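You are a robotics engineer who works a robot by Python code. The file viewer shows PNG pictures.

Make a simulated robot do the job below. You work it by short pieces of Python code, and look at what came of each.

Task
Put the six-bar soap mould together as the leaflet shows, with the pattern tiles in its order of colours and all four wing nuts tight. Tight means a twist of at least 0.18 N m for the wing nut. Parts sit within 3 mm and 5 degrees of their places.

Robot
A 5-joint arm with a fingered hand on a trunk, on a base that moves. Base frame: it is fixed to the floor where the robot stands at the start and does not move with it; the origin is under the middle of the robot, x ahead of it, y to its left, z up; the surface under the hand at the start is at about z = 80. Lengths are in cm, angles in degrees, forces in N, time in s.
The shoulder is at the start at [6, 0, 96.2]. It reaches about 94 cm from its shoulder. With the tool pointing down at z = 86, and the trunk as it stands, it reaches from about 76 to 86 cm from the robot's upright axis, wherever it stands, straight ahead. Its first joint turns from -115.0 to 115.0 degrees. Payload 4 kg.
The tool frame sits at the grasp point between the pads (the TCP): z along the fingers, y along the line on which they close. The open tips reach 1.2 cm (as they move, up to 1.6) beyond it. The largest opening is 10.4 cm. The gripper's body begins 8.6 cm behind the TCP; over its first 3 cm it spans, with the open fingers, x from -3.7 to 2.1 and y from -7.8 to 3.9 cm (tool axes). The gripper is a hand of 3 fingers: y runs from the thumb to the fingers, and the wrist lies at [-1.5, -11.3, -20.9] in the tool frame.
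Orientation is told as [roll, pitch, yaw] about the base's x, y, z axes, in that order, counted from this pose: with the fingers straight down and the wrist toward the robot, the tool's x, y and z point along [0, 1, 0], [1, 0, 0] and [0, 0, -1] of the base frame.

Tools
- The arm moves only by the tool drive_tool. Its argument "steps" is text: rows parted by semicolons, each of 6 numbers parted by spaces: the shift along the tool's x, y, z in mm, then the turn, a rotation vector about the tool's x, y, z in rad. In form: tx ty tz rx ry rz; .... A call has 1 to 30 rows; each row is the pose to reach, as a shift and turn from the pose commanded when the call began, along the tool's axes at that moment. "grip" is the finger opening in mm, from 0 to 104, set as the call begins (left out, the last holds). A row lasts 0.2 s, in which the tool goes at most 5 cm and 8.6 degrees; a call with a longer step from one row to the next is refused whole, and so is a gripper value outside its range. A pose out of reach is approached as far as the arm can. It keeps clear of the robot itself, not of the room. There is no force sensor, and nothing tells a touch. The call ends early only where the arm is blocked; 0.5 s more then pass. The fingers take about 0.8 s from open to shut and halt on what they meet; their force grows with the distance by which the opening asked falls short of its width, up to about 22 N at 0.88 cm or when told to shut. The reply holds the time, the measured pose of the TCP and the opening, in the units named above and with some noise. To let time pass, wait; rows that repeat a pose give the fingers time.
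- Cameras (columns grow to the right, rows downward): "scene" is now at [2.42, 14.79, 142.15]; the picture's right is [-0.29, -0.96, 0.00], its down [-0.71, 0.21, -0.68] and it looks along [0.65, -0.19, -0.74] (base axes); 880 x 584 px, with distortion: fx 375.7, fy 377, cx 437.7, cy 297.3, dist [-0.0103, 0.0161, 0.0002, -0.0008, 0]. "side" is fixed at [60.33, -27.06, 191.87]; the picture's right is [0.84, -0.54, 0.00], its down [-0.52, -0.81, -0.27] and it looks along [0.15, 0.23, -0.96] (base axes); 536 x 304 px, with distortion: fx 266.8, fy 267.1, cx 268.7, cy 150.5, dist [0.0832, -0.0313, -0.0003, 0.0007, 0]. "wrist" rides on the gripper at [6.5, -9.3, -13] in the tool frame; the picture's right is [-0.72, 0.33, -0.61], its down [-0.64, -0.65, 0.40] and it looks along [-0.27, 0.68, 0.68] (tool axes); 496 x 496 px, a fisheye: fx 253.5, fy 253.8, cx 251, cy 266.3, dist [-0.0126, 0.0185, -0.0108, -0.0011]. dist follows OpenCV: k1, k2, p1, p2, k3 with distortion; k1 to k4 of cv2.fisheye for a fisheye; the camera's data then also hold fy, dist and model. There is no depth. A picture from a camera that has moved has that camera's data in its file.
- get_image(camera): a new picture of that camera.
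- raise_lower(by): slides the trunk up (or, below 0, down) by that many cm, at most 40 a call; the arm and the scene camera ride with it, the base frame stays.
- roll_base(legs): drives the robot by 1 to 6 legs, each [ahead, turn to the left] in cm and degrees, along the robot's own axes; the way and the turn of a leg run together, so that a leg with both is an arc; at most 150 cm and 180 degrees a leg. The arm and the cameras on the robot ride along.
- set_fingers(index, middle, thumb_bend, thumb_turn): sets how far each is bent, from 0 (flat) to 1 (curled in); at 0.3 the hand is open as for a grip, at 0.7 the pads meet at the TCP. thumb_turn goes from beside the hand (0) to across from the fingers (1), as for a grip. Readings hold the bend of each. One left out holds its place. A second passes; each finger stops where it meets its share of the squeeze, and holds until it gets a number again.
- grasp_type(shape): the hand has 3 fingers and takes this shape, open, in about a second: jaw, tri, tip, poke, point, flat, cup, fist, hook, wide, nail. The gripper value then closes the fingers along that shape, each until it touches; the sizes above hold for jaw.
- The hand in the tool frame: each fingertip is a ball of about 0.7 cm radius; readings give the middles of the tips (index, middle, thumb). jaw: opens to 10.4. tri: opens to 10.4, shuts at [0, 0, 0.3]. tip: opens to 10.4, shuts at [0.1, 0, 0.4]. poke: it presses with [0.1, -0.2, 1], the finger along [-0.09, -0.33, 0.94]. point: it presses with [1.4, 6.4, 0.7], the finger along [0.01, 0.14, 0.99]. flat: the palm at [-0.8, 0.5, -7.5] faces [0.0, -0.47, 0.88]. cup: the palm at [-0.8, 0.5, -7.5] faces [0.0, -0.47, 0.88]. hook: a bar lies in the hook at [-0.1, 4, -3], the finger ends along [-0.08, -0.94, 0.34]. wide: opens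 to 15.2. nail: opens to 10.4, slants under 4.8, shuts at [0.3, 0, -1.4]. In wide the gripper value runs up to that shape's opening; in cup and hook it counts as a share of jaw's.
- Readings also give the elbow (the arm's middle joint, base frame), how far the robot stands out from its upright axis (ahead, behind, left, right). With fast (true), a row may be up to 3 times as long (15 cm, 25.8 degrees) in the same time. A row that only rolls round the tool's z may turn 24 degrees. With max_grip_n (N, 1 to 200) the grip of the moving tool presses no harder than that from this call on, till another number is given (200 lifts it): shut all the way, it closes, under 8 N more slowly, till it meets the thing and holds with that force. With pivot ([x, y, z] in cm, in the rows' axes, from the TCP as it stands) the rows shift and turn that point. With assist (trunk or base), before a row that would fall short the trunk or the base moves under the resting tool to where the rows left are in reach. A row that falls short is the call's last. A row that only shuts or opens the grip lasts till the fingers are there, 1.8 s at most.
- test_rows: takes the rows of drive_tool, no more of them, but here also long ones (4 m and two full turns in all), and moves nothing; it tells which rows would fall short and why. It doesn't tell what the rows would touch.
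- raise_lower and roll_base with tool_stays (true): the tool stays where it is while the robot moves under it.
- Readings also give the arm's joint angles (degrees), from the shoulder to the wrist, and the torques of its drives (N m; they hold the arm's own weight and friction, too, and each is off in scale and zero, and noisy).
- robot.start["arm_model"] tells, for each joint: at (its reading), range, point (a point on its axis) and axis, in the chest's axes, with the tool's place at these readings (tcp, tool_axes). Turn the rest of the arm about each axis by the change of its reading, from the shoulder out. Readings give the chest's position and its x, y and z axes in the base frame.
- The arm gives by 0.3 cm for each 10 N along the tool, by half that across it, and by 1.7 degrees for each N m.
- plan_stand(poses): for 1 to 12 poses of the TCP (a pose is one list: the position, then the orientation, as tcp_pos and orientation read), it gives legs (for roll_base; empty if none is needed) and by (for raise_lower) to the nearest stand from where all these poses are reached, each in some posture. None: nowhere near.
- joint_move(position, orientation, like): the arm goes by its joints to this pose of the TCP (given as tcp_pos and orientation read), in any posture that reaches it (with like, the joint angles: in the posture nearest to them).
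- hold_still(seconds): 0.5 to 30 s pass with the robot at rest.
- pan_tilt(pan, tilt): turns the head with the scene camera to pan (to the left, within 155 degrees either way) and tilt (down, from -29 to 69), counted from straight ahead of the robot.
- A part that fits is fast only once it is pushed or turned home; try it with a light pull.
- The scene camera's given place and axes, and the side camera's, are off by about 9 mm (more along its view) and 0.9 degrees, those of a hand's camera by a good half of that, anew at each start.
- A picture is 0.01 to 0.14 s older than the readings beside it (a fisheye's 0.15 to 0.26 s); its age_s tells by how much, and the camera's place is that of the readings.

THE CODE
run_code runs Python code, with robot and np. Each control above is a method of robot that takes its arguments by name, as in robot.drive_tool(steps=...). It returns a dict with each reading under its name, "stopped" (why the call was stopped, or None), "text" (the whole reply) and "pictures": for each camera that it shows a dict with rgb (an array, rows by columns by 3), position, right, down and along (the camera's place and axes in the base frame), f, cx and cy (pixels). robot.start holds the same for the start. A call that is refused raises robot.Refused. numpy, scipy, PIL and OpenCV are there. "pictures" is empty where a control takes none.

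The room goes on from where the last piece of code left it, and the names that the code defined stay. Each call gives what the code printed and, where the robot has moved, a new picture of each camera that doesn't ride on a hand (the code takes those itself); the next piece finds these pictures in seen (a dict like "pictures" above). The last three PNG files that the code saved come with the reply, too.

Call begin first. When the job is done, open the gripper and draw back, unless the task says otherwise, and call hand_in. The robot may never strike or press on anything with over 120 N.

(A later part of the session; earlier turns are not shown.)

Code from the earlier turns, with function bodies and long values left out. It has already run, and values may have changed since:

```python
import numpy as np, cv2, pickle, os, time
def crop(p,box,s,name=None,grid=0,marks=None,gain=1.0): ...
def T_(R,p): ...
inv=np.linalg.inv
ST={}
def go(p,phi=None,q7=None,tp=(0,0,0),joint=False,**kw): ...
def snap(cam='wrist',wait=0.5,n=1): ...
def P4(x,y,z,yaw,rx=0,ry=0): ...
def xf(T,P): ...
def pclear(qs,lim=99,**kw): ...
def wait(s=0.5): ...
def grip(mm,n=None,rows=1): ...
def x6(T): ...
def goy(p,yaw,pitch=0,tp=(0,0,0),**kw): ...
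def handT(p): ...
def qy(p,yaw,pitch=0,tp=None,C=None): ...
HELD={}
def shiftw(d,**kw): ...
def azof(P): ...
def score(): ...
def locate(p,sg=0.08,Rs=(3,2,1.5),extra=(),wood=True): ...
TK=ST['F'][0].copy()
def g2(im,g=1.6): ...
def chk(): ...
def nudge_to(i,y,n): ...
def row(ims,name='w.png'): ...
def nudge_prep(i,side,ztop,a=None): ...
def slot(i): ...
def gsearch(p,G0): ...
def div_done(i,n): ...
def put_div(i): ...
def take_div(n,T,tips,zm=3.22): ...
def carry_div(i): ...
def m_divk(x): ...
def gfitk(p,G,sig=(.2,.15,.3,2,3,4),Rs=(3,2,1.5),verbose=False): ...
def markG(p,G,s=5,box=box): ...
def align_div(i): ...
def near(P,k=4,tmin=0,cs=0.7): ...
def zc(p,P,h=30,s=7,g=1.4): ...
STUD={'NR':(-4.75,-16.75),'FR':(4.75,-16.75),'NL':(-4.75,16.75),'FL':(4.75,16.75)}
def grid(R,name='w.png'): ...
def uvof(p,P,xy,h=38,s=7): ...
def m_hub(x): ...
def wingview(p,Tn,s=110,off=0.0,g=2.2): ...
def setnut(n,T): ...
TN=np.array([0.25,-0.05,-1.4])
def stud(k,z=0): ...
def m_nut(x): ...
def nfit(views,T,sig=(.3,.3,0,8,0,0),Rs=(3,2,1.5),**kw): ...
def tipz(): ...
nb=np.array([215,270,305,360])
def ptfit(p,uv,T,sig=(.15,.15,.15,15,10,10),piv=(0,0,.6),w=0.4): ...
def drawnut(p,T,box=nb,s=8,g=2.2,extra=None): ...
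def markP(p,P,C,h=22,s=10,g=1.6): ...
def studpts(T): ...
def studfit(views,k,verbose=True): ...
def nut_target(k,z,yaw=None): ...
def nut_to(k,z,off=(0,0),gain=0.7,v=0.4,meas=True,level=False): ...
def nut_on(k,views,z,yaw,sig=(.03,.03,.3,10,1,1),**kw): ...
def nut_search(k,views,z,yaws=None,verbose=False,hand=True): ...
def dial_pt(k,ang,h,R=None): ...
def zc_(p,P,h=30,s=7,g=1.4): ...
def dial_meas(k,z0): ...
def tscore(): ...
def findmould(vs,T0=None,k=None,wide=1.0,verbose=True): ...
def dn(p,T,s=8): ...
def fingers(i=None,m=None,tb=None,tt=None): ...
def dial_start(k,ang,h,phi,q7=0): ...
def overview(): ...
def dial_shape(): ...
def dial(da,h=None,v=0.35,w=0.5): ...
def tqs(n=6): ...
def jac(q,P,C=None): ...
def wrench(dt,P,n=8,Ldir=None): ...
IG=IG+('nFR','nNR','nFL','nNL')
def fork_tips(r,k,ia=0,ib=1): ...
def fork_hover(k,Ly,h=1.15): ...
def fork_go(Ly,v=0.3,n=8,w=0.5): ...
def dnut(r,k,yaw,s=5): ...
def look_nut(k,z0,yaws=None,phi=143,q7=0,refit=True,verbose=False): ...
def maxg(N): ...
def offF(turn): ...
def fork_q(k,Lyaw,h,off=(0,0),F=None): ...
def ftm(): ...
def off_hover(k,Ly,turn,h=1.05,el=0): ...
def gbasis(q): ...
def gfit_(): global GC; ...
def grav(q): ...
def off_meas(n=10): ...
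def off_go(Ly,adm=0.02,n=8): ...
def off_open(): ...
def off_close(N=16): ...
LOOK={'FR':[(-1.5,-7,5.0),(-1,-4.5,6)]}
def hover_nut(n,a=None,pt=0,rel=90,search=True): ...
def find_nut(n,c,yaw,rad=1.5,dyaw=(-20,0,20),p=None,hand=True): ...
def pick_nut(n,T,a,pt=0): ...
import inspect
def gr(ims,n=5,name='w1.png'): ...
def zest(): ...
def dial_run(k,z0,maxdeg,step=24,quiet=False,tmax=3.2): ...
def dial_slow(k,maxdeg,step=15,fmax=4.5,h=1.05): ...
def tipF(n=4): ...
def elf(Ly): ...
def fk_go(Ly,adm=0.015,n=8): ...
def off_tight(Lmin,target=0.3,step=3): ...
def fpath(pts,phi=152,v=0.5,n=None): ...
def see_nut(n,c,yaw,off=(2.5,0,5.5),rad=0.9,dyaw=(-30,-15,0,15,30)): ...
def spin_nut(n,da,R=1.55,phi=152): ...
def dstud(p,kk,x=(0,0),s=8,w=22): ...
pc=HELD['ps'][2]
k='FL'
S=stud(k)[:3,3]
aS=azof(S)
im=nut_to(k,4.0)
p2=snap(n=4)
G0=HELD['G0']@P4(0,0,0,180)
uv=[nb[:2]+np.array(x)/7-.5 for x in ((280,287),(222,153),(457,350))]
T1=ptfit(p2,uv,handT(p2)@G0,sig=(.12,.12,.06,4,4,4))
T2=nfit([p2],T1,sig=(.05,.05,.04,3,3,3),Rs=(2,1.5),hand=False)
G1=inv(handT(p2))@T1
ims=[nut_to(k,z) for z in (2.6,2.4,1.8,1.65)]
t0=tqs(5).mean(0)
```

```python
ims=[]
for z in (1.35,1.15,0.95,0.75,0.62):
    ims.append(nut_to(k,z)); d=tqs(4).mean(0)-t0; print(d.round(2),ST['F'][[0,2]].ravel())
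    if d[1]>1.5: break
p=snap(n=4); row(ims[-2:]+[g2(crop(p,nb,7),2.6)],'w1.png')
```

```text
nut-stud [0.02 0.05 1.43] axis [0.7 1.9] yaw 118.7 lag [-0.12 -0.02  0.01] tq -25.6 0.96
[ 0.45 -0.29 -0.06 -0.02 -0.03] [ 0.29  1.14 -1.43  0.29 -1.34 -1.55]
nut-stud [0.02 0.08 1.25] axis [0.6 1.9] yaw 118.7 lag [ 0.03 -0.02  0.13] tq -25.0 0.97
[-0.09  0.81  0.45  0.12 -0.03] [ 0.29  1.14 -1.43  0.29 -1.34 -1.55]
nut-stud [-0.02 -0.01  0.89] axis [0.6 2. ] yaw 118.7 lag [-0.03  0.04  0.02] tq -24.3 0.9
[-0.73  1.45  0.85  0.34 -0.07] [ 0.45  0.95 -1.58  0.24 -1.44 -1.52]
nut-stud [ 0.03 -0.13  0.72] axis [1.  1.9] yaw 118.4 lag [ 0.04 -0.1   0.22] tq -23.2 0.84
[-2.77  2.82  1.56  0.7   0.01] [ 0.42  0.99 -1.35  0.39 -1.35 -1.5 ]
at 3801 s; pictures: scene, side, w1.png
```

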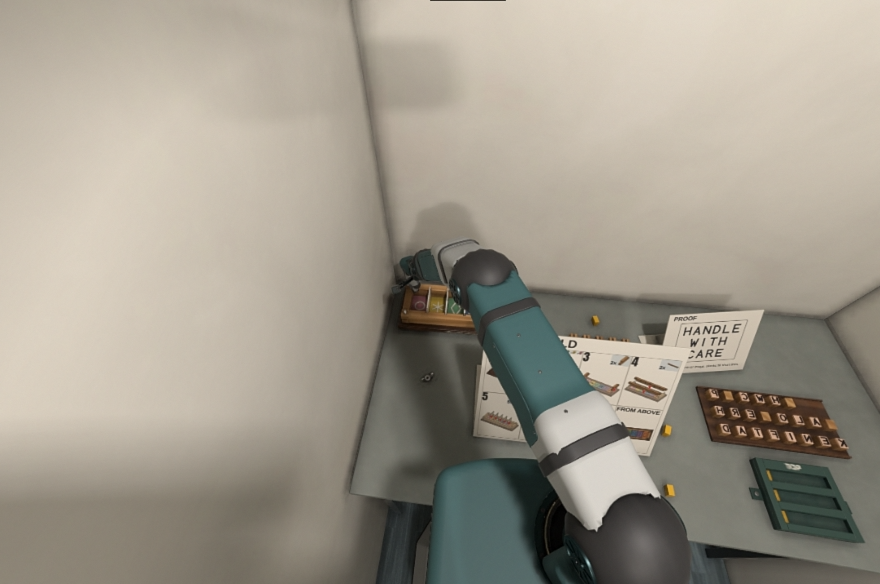

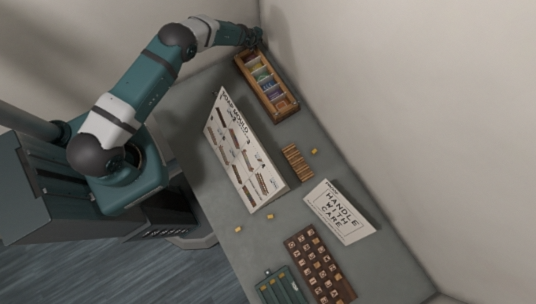

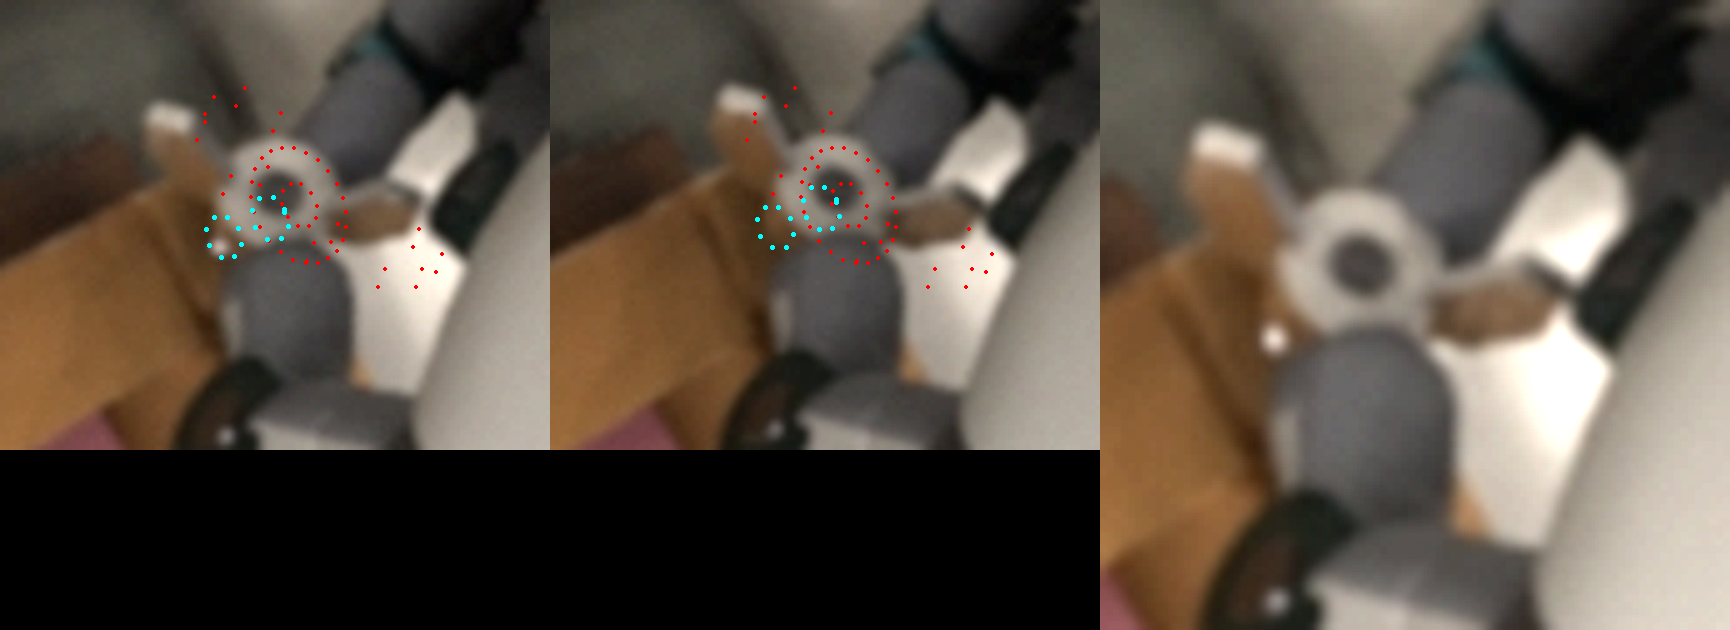

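```python
r=locate(p,sg=0.12); print((r['position']-p['position']).round(2))
uv=[nb[:2]+np.array(x)/7-.5 for x in ((262,265),(127,145),(445,272))]
T1=ptfit(r,uv,handT(r)@G1,sig=(.15,.15,.2,20,20,20))
T2=nfit([r],T1,sig=(.1,.1,.1,4,4,4),Rs=(2,1.5),hand=False)
Th=handT(r)
for T in (T1,T2):
    print('nut-stud',(T[:3,3]-stud(k)[:3,3]).round(2),'axis',np.degrees(np.arcsin(T[:2,2])).round(1),'yaw',x6(T)[3].round(1),'tip in nut',xf(inv(T),stud(k,1.3)[:3,3]).round(2),'hub in tool',xf(inv(Th)@T,[0,0,.4]).round(2),'axis in tool',(inv(Th)@T)[:3,2].round(2))
print('stud tip in tool',xf(inv(Th),stud(k,1.3)[:3,3]).round(2),ST['F'][[0,2]])
row([drawnut(r,T1,s=7,g=1.8,extra=studpts(stud(k))),drawnut(r,T2,s=7,g=1.8,extra=studpts(stud(k)))],'w1.png')
```

```text
[-0.12 -0.03  0.02]
ptfit [ 0.21 -0.03  0.06  1.31  0.44 26.92] res [ 0.   0.   0.2  0.1 -0.2 -0. ]
fit [ 96.447  43.651  86.577 120.454  -0.203  26.869] sd [0.06 0.02 0.06 1.12 0.89 1.4 ] n [47] med 0.28
nut-stud [ 0.07 -0.15  0.82] axis [-11.7  25.2] yaw 120.7 tip in nut [[-0.08  0.01  0.5 ]] hub in tool [[ 0.61 -0.03 -1.09]] axis in tool [ 0.46  0.01 -0.89]
nut-stud [ 0.03 -0.11  0.88] axis [-13.4  22.8] yaw 120.5 tip in nut [[-0.09 -0.03  0.43]] hub in tool [[ 0.66 -0.06 -1.14]] axis in tool [ 0.44 -0.03 -0.9 ]
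stud tip in tool [[ 0.59 -0.03 -1.21]] [[ 0.42  0.99 -1.35]
 [ 0.39 -1.35 -1.5 ]]
at 3801 s; pictures: w1.png
```

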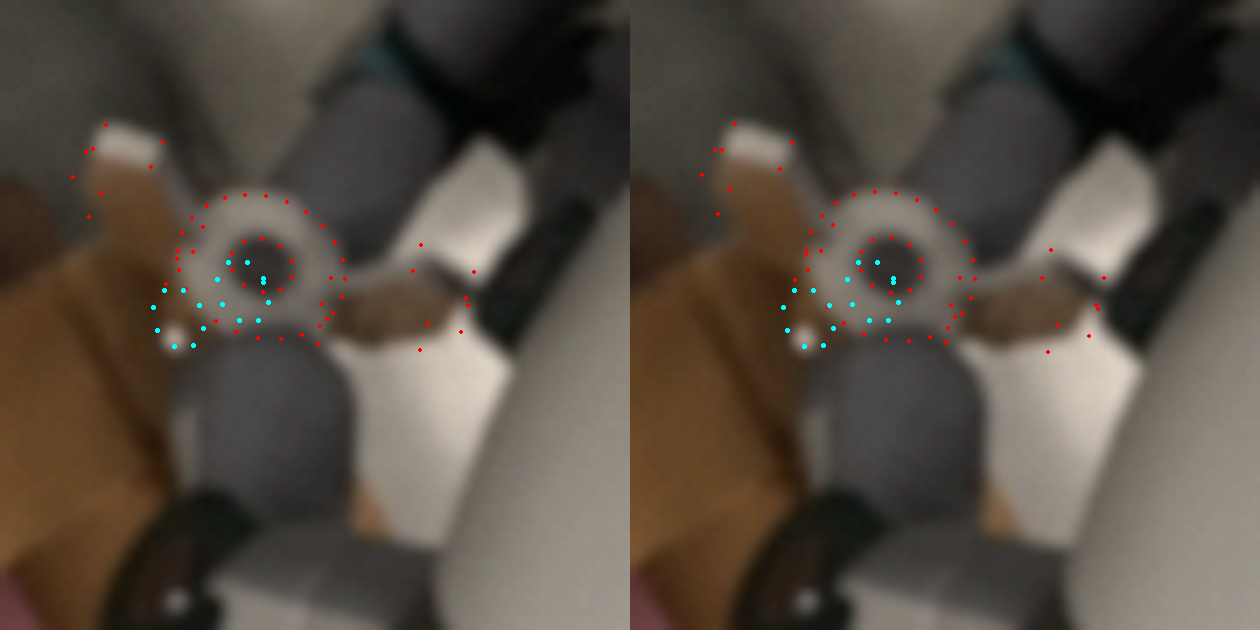

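```python
HELD['G']=inv(handT(r))@T2
def nut_state(sig=(.08,.08,.08,4,6,8)):
    wait(0.4); d=tqs(4).mean(0)-t0; J=jac(ST['q'],stud(k,1.3)[:3,3])[:3].T; sg=np.array([.3,.4,.35,.1,.05]); F=np.linalg.lstsq(J/sg[:,None],d/sg,rcond=None)[0]
    r=locate(snap(n=3),sg=0.12); Th=handT(r); best=None; Pv=T_(np.eye(3),(0,0,.8))
    for dp in (-12,-6,0,6):
        T=nfit([r],Th@HELD['G']@Pv@P4(0,0,0,0,0,dp)@inv(Pv),sig=sig,Rs=(2.5,1.5),hand=False,verbose=False); s=score()
        if best is None or s>best[0]: best=(s,T)
    T=best[1]; HELD['G']=inv(Th)@T
    print('F(tool)',(Th[:3,:3].T@F).round(1),'nut-stud',(T[:3,3]-stud(k)[:3,3]).round(2),'axis in tool',(inv(Th)@T)[:3,2].round(2),'tip in tool',xf(inv(Th),stud(k,1.3)[:3,3]).round(2),'score %.0f'%best[0],ST['F'][[0,2]].ravel())
    return drawnut(r,T,s=5,g=1.8,extra=studpts(stud(k)))
xt=handT(r)[:3,0]; ims=[]
for i in range(3):
    shiftw(-xt*0.14,v=0.25,ign=IG+('studs',)); ims.append(nut_state())
row(ims,'w1.png')
```

```text
Traceback (most recent call last):
  File "code340", line 13, in <module>
    shiftw(-xt*0.14,v=0.25,ign=IG+('studs',)); ims.append(nut_state())
                                                          ~~~~~~~~~^^
  File "code340", line 3, in nut_state
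    wait(0.4); d=tqs(4).mean(0)-t0; J=jac(ST['q'],stud(k,1.3)[:3,3])[:3].T; sg=np.array([.3,.4,.35,.1,.05]); F=np.linalg.lstsq(J/sg[:,None],d/sg,rcond=None)[0]
    ~~~~^^^^^
Refused: 0.4 is not a number from 0.5 to 30
at 3802 s; pictures: scene, side
```

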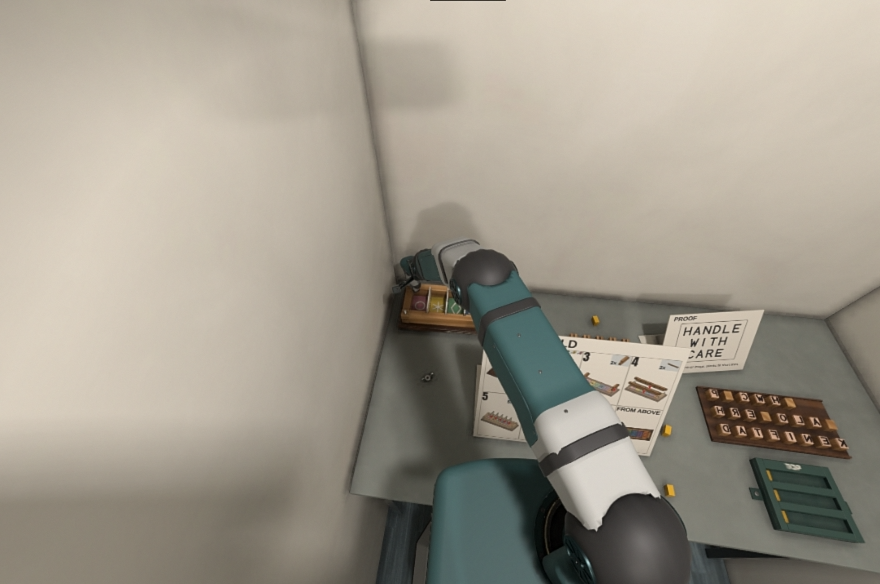

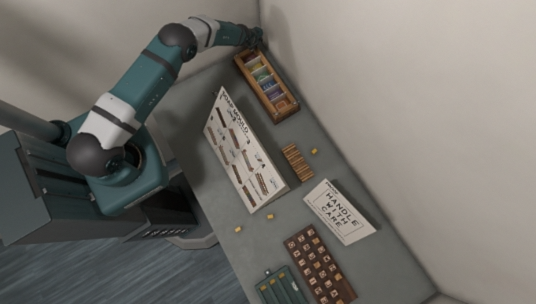

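```python
exec(inspect.getsource(nut_state).replace('wait(0.4)','wait(0.5)'))
ims=[nut_state()]
for i in range(2):
    shiftw(-xt*0.14,v=0.25,ign=IG+('studs',)); ims.append(nut_state())
row(ims,'w1.png')
```

```text
F(tool) [ 0.7 -1.   2. ] nut-stud [ 0.03 -0.1   0.9 ] axis in tool [ 0.36 -0.03 -0.93] tip in tool [[ 0.71 -0.05 -1.22]] score 35 [ 0.45  0.88 -1.48  0.39 -1.35 -1.5 ]
F(tool) [ 0.3 -1.4 -0.2] nut-stud [ 0.01 -0.15  0.82] axis in tool [ 0.28  0.02 -0.96] tip in tool [[ 0.92 -0.01 -1.27]] score 24 [ 0.28  0.92 -1.4   0.27 -1.3  -1.52]
F(tool) [ 1.9 -1.7  0.5] nut-stud [-0.02 -0.09  0.79] axis in tool [ 0.23  0.01 -0.97] tip in tool [[ 1.02 -0.03 -1.27]] score 25 [ 0.42  0.79 -1.47  0.32 -1.1  -1.5 ]
at 3811 s; pictures: scene, side, w1.png
```

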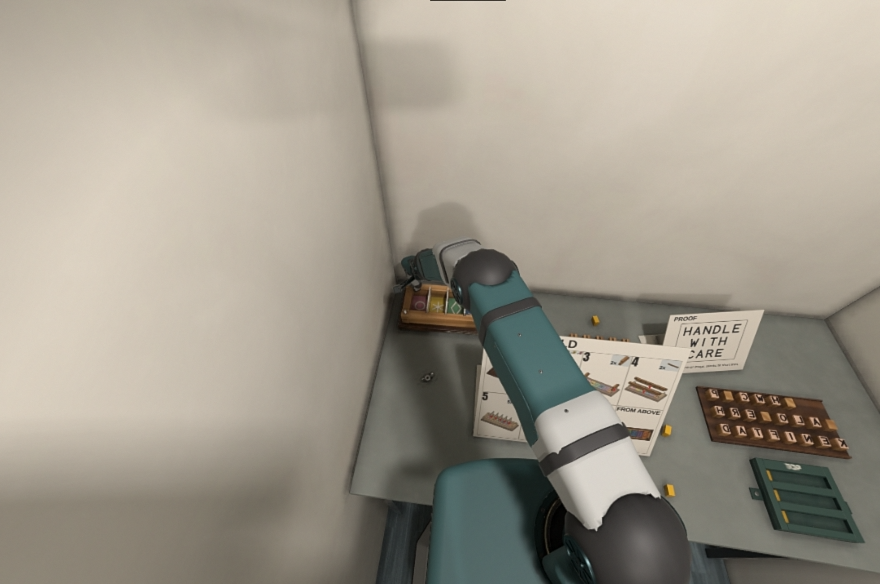

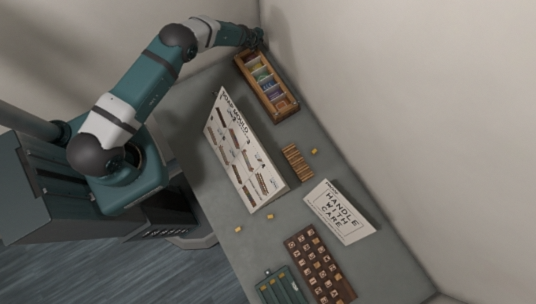

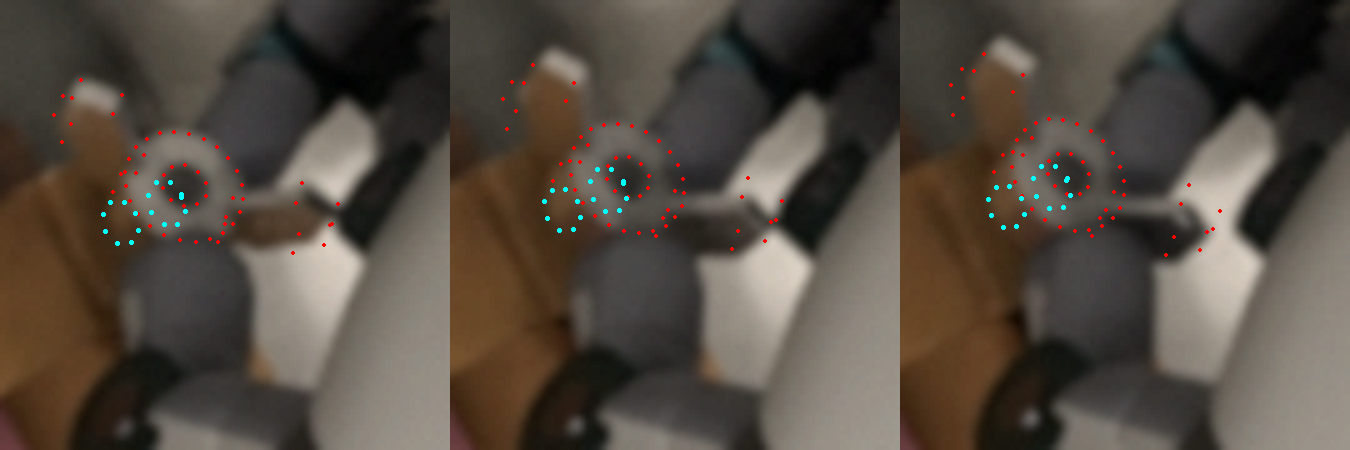

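```python
ims=[]
for i in range(2):
    shiftw(np.array([0,0,-0.13]),v=0.25,ign=IG+('studs',)); ims.append(nut_state(sig=(.1,.1,.12,4,6,8)))
p=snap(n=4); row(ims+[g2(crop(p,nb+[-10,-10,-10,-10],7),2.4)],'w1.png')
```

```text
F(tool) [ 2.5 -0.3  1.8] nut-stud [-0.07  0.02  0.72] axis in tool [ 0.08  0.   -1.  ] tip in tool [[ 1.04 -0.07 -1.4 ]] score 19 [ 0.42  0.79 -1.47  0.23 -1.2  -1.49]
F(tool) [ 3.4 -0.4  1. ] nut-stud [-0.05  0.03  0.65] axis in tool [-0.01 -0.02 -1.  ] tip in tool [[ 1.04 -0.08 -1.6 ]] score 15 [ 0.42  0.79 -1.47  0.23 -1.2  -1.49]
at 3817 s; pictures: scene, side, w1.png
```

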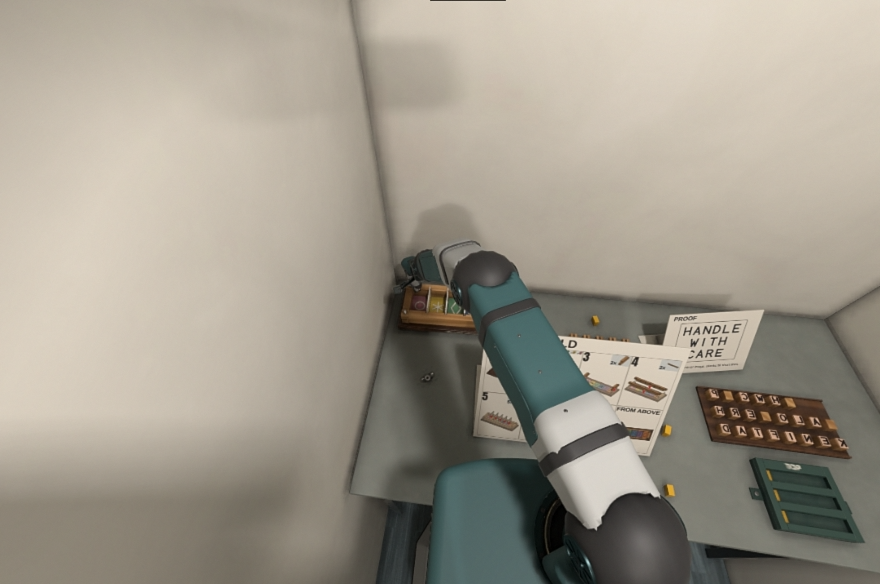

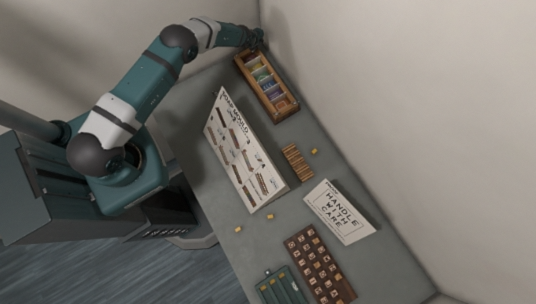

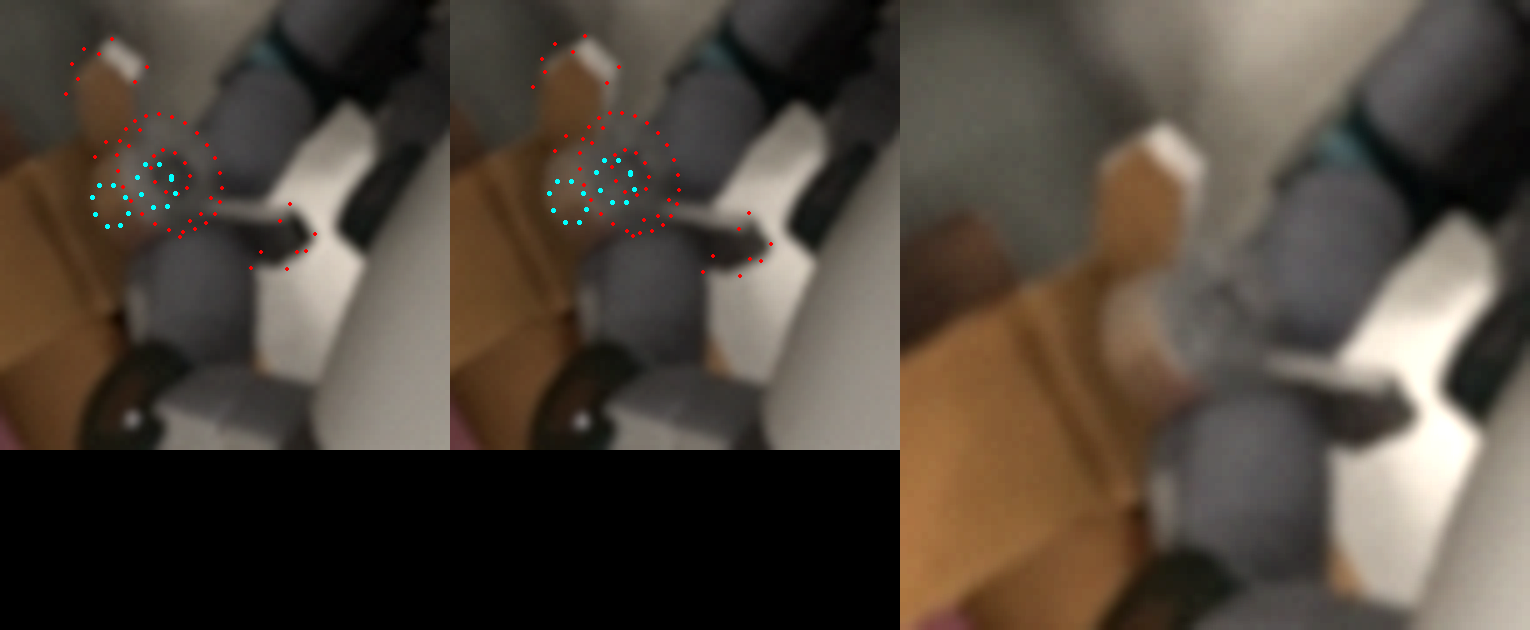

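```python
grip(27,200,rows=3); wait(0.5); HELD.clear()
shiftw([0,0,1.6],v=0.6,ign=IG+('studs',)); shiftw([-0.5,-0.5,2.4],v=1,ign=IG)
exec(inspect.getsource(look_nut).replace('med<0.33','med<0.42'))
LOOK['FL']=[(-2.5,-6,5),(-0.8,-3.5,5.5)]
z,y=look_nut(k,0.5,yaws=[100,115,130],phi=144)
```

```text
mould moved [-0.    0.05 -0.02] now [91.6  27.06  0.03] score 196 med 0.40
nut z 0.449 yaw 112.7 (to mould 112.7)
at 3825 s; pictures: scene, side, w2.png
```

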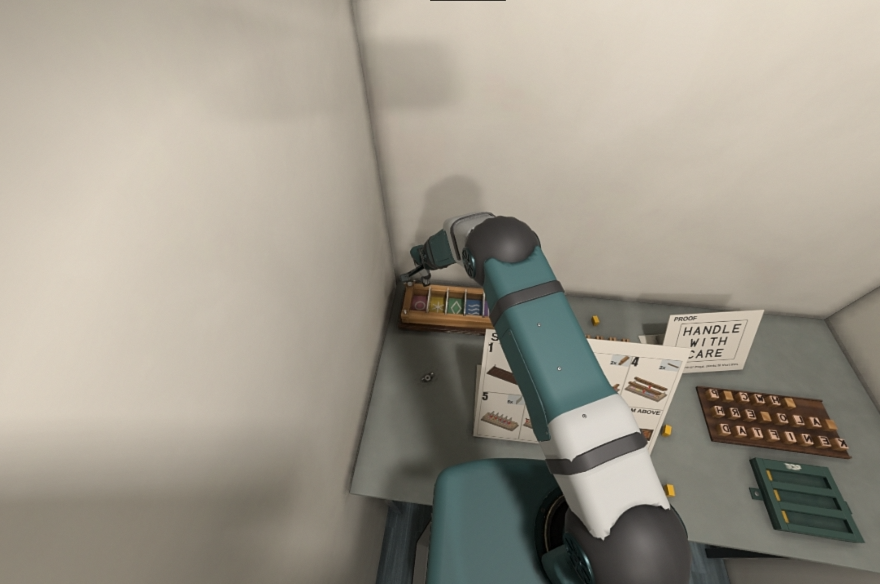

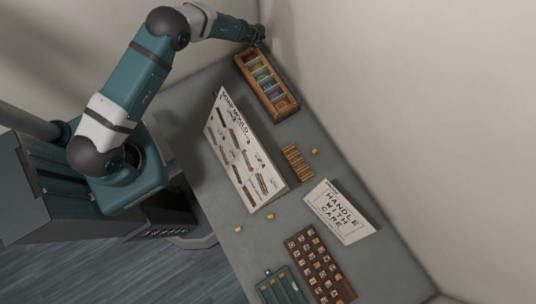

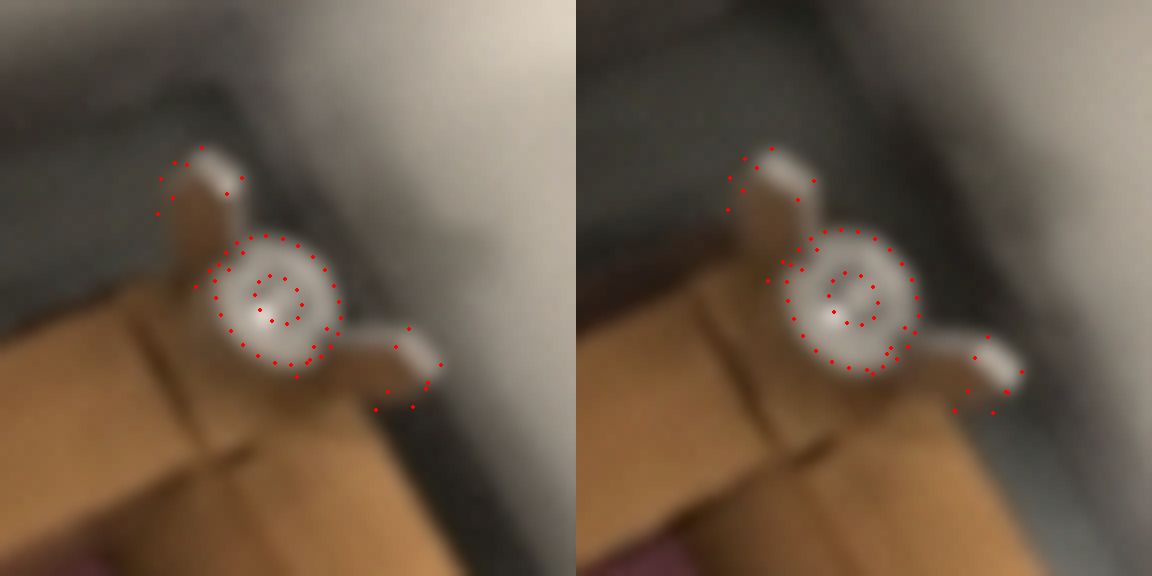

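```python
STUD['FL']=(4.75+0.10,16.75-0.04)
go([86,38,96],146,0,TK,v=2); go([74,38,94],145,0,TK,v=2.5)
T=hover_nut('nut2',pt=0.5); a=azof(T[:3,3]); print(x6(T).round(2),a,ST['F'].ravel())
print(pclear([qy(T[:3,3]+[0,0,z],a,0.5,TN) for z in (0.7,2,4)],4))
```

```text
fit [ 70.182  35.657  80.    -54.097   0.      0.   ] sd [0.01 0.01 0.49] n [48] med 0.10
[ 70.18  35.66  80.   -54.1    0.     0.  ] 35.36973881975736 [ 0.23  2.04 -1.37 -0.88 -0.43 -4.65  0.24 -2.12 -1.53]
{'table': -0.05, 'leaf': 2.46, 'nut2': -0.32}
at 3831 s; pictures: scene, side, w.png
```

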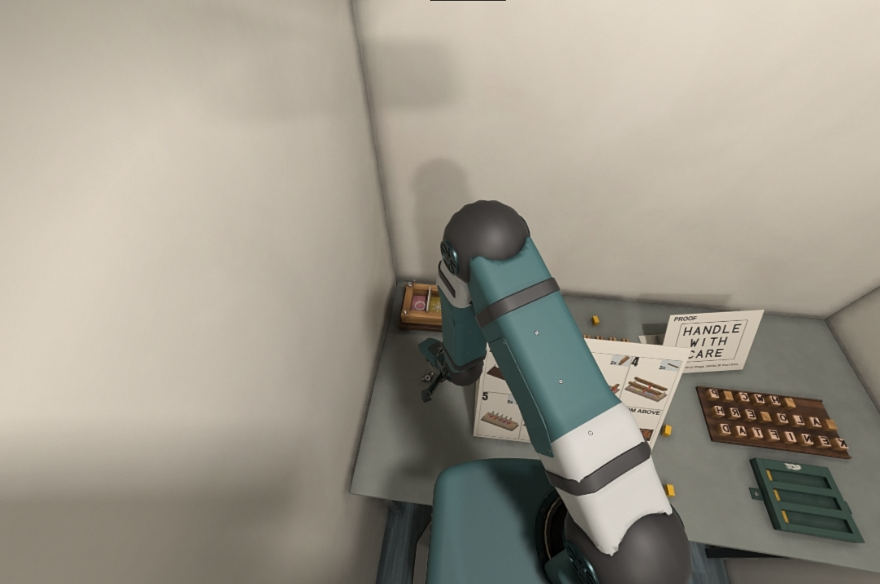

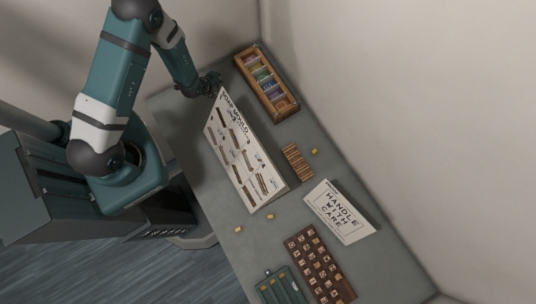

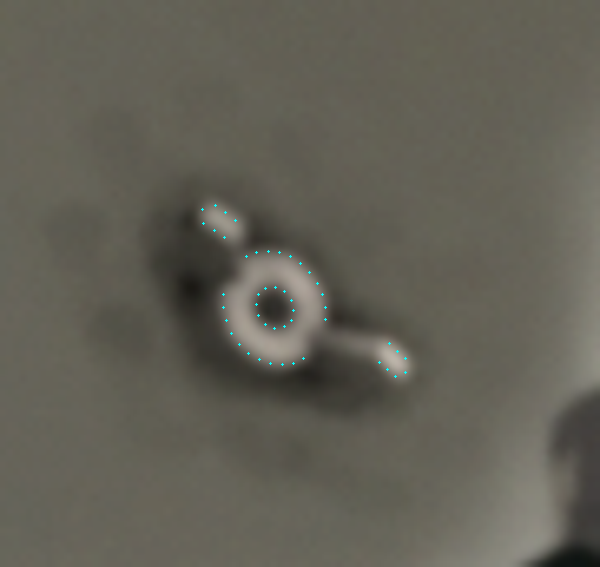

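```python
exec(inspect.getsource(pick_nut).replace('xl*0.15','xl*0.03'))
T=T@P4(0,0,0,180); setnut('nut2',T)
pick_nut('nut2',T,a,0.5)
```

```text
fit [ 70.174  35.673  80.    125.91    0.      0.   ] sd [0.01 0.01 0.46] n [48] med 0.26
pinch centre - nut [ 0.01 -0.03  2.1 ]
fit [ 70.156  35.638  80.    124.556   0.      0.   ] sd [0.01 0.01 0.64] n [46] med 0.28
pinch centre - nut [ 0.07 -0.07  1.11]
cmd z 81.02 [80.99 81.18] -0.2
cmd z 80.89 [80.62 80.81] 0.5
cmd z 80.76 [80.65 80.8 ] 0.9
cmd z 80.63 [80.64 80.81] 2.5
fit [ 69.99   35.714  80.    121.447   0.      0.   ] sd [0.01 0.01 0.69] n [42] med 0.22
[ 0.29  1.08 -1.4  -0.82 -0.28 -5.5   0.28 -1.37 -1.43] 1.03
[ 0.29  1.08 -1.4  -0.82 -0.25 -5.37  0.18 -1.45 -1.54] 1.02
at 3852 s; pictures: scene, side, w.png
```

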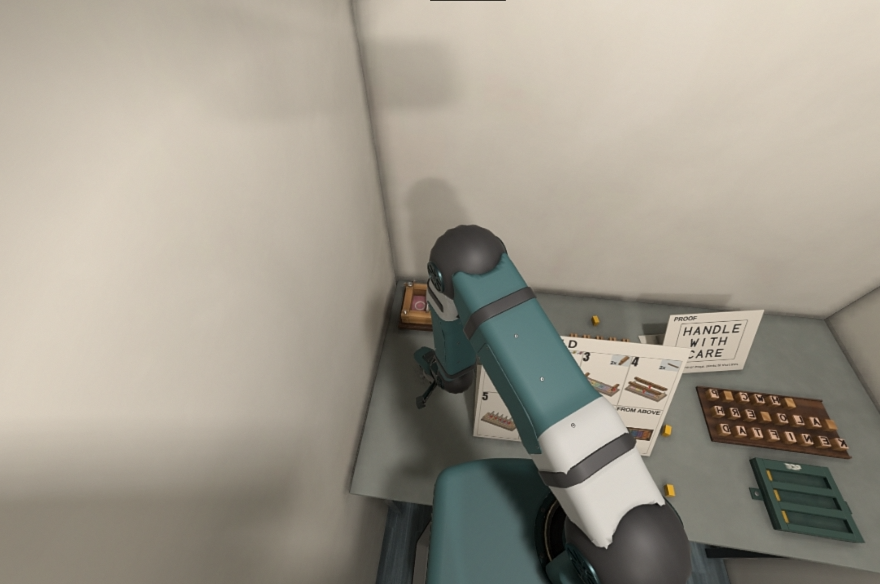

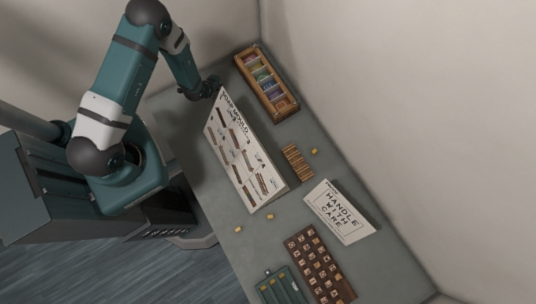

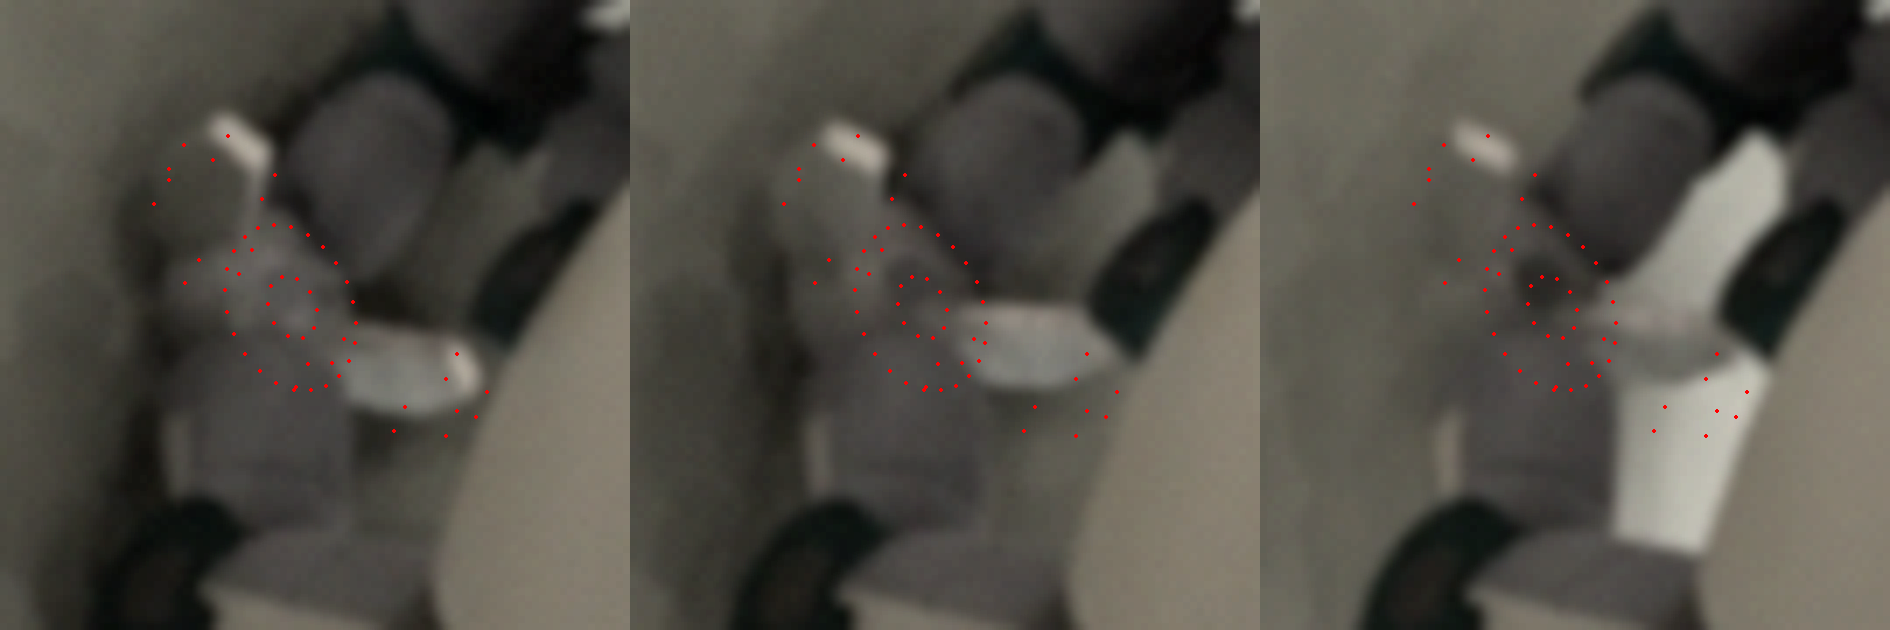

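```python
k='NL'; S=stud(k)[:3,3]; aS=azof(S)
print(pclear([qy(S+[0,0,z+0.8],aS,0.5,TN) for z in (0.5,2,4)],4))
goy(np.array([73,38,92.]),36,2,TN,v=1.5); goy(np.array([83,41,93.]),aS+2,1,TN,v=2); goy(S+[0,0,4.8],aS,0.5,TN,v=1.5)
wait(1); p2=snap(n=4); print(ST['F'].ravel())
row([drawnut(p2,handT(p2)@HELD['G'],s=7),g2(crop(p2,nb,7),2.4)],'w1.png')
```

```text
{'left': 2.43, 'studs': 0.1, 'pink': 3.86, 'endB': 0.57, 'longB': 0.59}
[ 0.42  0.94 -1.4  -0.84 -0.33 -5.29  0.29 -1.37 -1.61]
at 3859 s; pictures: scene, side, w1.png
```

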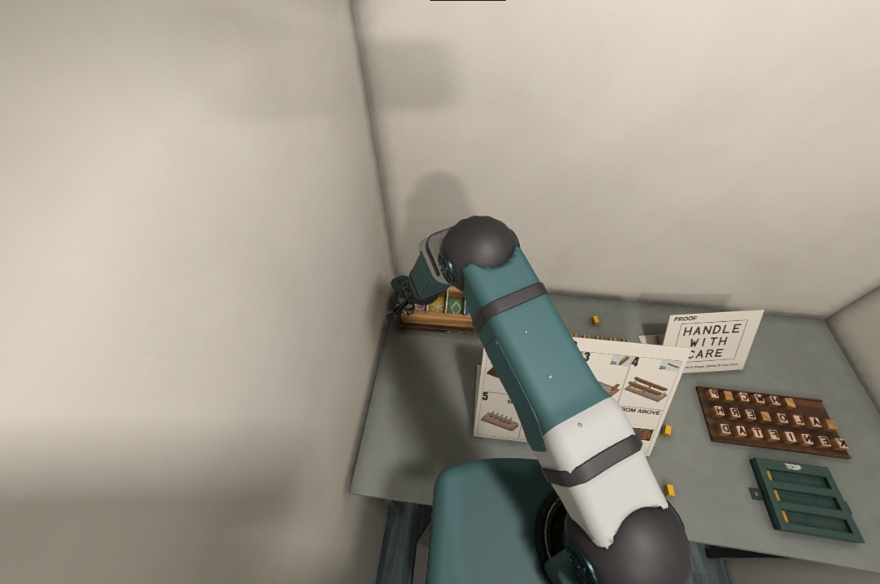

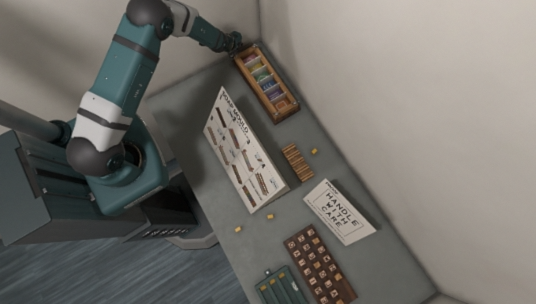

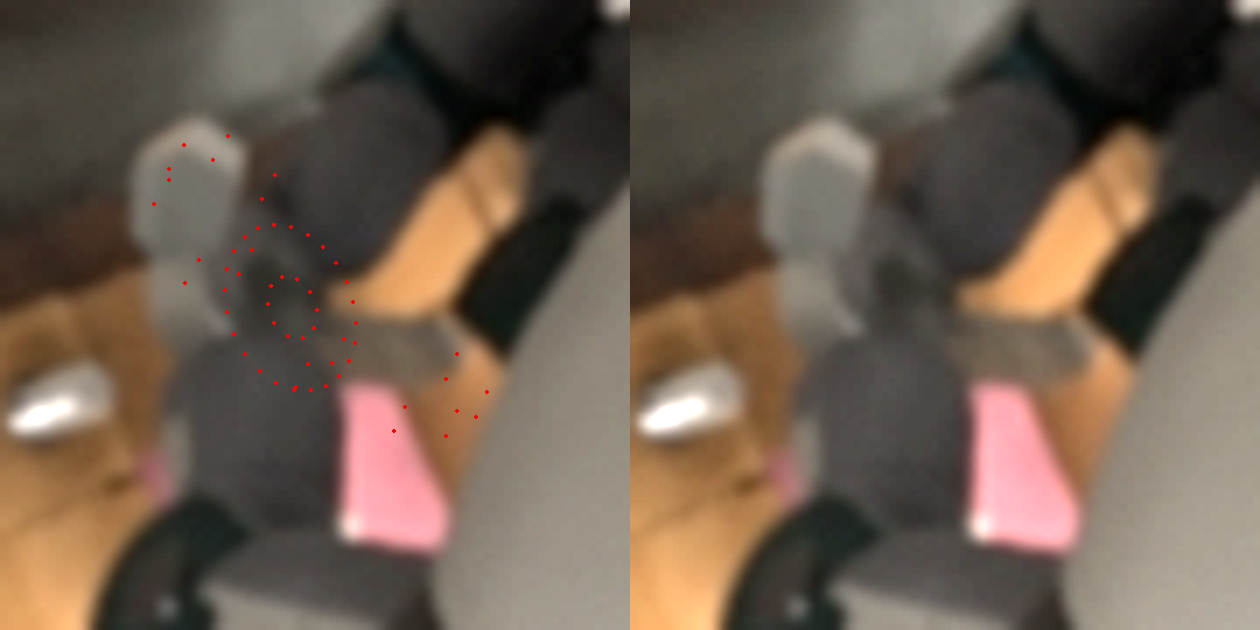

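```python
uv=[nb[:2]+np.array(x)/7-.5 for x in ((268,283),(220,143),(455,338))]
T1=ptfit(p2,uv,handT(p2)@HELD['G'],sig=(.2,.12,.08,5,5,6))
T2=nfit([p2],T1,sig=(.05,.05,.04,3,3,3),Rs=(2,1.5),hand=False); Th=handT(p2)
for T in (T1,T2): print('hub in tool',xf(inv(Th)@T,[0,0,.55]).round(2),'axis',(inv(Th)@T)[:3,2].round(2))
print(ST['F'][[0,2]].mean(0))
HELD['G']=inv(Th)@T1
ims=[nut_to(k,z) for z in (2.6,2.3,1.8)]; print(ST['F'].ravel())
row([drawnut(p2,T1,s=5),drawnut(p2,T2,s=5)]+ims[1:],'w1.png')
```

```text
ptfit [ 0.3  -0.02 -0.    5.9   7.11 -0.06] res [ 0.4 -0.1 -0.1  0.  -0.2  0.1]
fit [ 86.44   44.037  89.771 125.556   8.638   2.157] sd [0.03 0.03 0.03 1.08 1.26 1.18] n [40] med 0.42
hub in tool [[ 0.65 -0.18 -1.26]] axis [-0.03  0.12 -0.99]
hub in tool [[ 0.68 -0.18 -1.25]] axis [ 0.02  0.14 -0.99]
[ 0.355 -0.215 -1.505]
nut-stud [0.05 0.1  2.7 ] axis [6.3 3.8] yaw 124.2 lag [ 0.03 -0.08  0.13] tq -24.4 0.85
nut-stud [0.   0.06 2.27] axis [6.3 3.8] yaw 124.2 lag [0.04 0.03 0.03] tq -23.9 0.85
nut-stud [0.04 0.01 1.72] axis [6.3 3.8] yaw 124.2 lag [ 0.19 -0.   -0.02] tq -23.3 0.85
[ 0.42  0.94 -1.4  -0.84 -0.33 -5.29  0.29 -1.37 -1.61]
at 3865 s; pictures: scene, side, w1.png
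```

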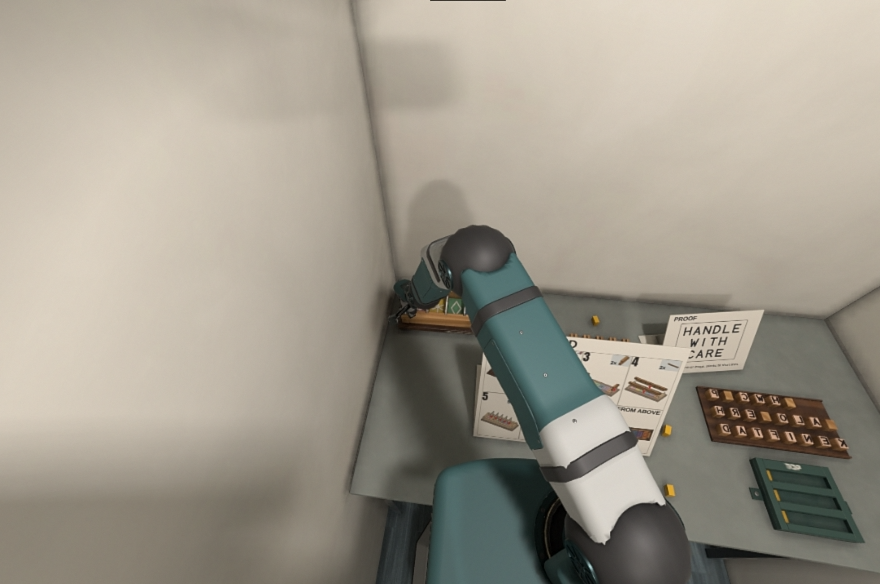

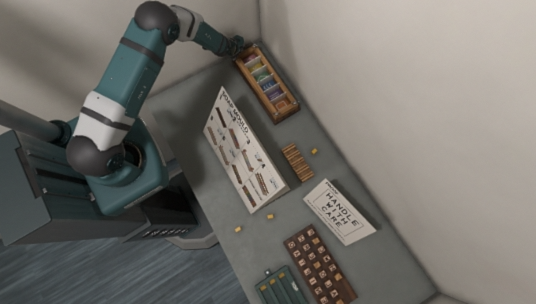

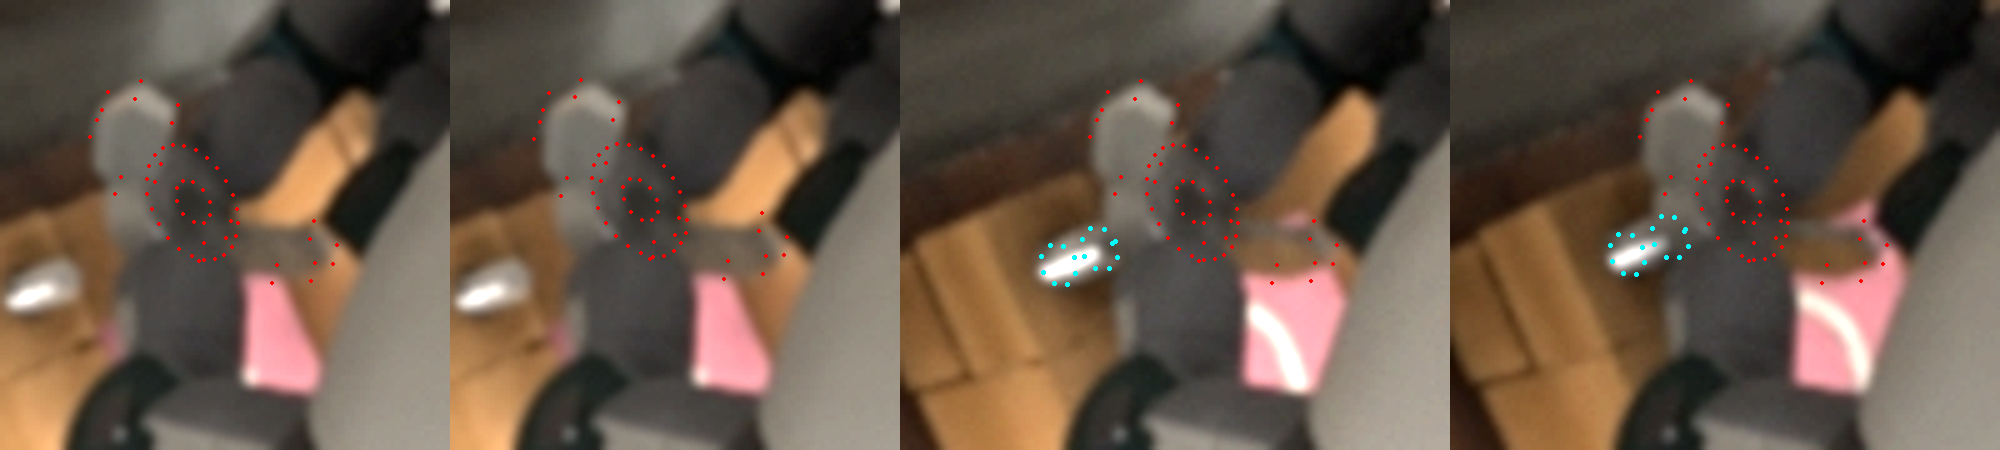

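```python
xt=handT(p2)[:3,0]; off=-0.04*xt[:2]
ims=[nut_to(k,1.9,level=True,off=off),nut_to(k,1.65,off=off),nut_to(k,1.55,off=off)]; t0=tqs(6).mean(0); print(pclear([ST['qc']],3))
for z in (1.35,1.18,1.02):
    ims.append(nut_to(k,z,off=off,gain=0.5)); d=tqs(4).mean(0)-t0; print(d.round(2),ST['F'][[0,2]].ravel())
    if d[1]>1.0 or abs(d[0])>1.2: break
row(ims[-3:],'w1.png')
```

```text
nut-stud [ 0.01 -0.07  1.88] axis [0.1 0.1] yaw 124.2 lag [ 0.   -0.1   0.03] tq -23.7 0.87
nut-stud [ 0.01 -0.05  1.68] axis [0.1 0.1] yaw 124.1 lag [-0.04 -0.06 -0.05] tq -23.3 0.87
nut-stud [ 0.02 -0.06  1.54] axis [0.1 0.1] yaw 124.2 lag [-0.09 -0.08 -0.03] tq -23.1 0.87
{'left': 2.93, 'studs': 0.5, 'endB': 1.56, 'longB': 1.45}
nut-stud [ 0.   -0.02  1.32] axis [0.1 0.1] yaw 124.2 lag [0.   0.02 0.02] tq -23.0 0.88
[-0.   -0.    0.11 -0.1  -0.  ] [ 0.42  0.94 -1.4   0.29 -1.39 -1.46]
nut-stud [ 0.07 -0.01  1.18] axis [0.1 0.1] yaw 124.1 lag [-0.04 -0.   -0.15] tq -23.2 0.88
[-0.06  0.17 -0.24 -0.15  0.03] [ 0.42  0.94 -1.4   0.25 -1.46 -1.4 ]
nut-stud [ 0.11 -0.16  0.88] axis [0.1 0.1] yaw 124.1 lag [ 0.09 -0.11 -0.12] tq -23.6 0.87
[ 0.21 -0.08  0.12 -0.06  0.01] [ 0.27  0.96 -1.29  0.21 -1.38 -1.47]
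at 3881 s; pictures: scene, side, w1.png
```

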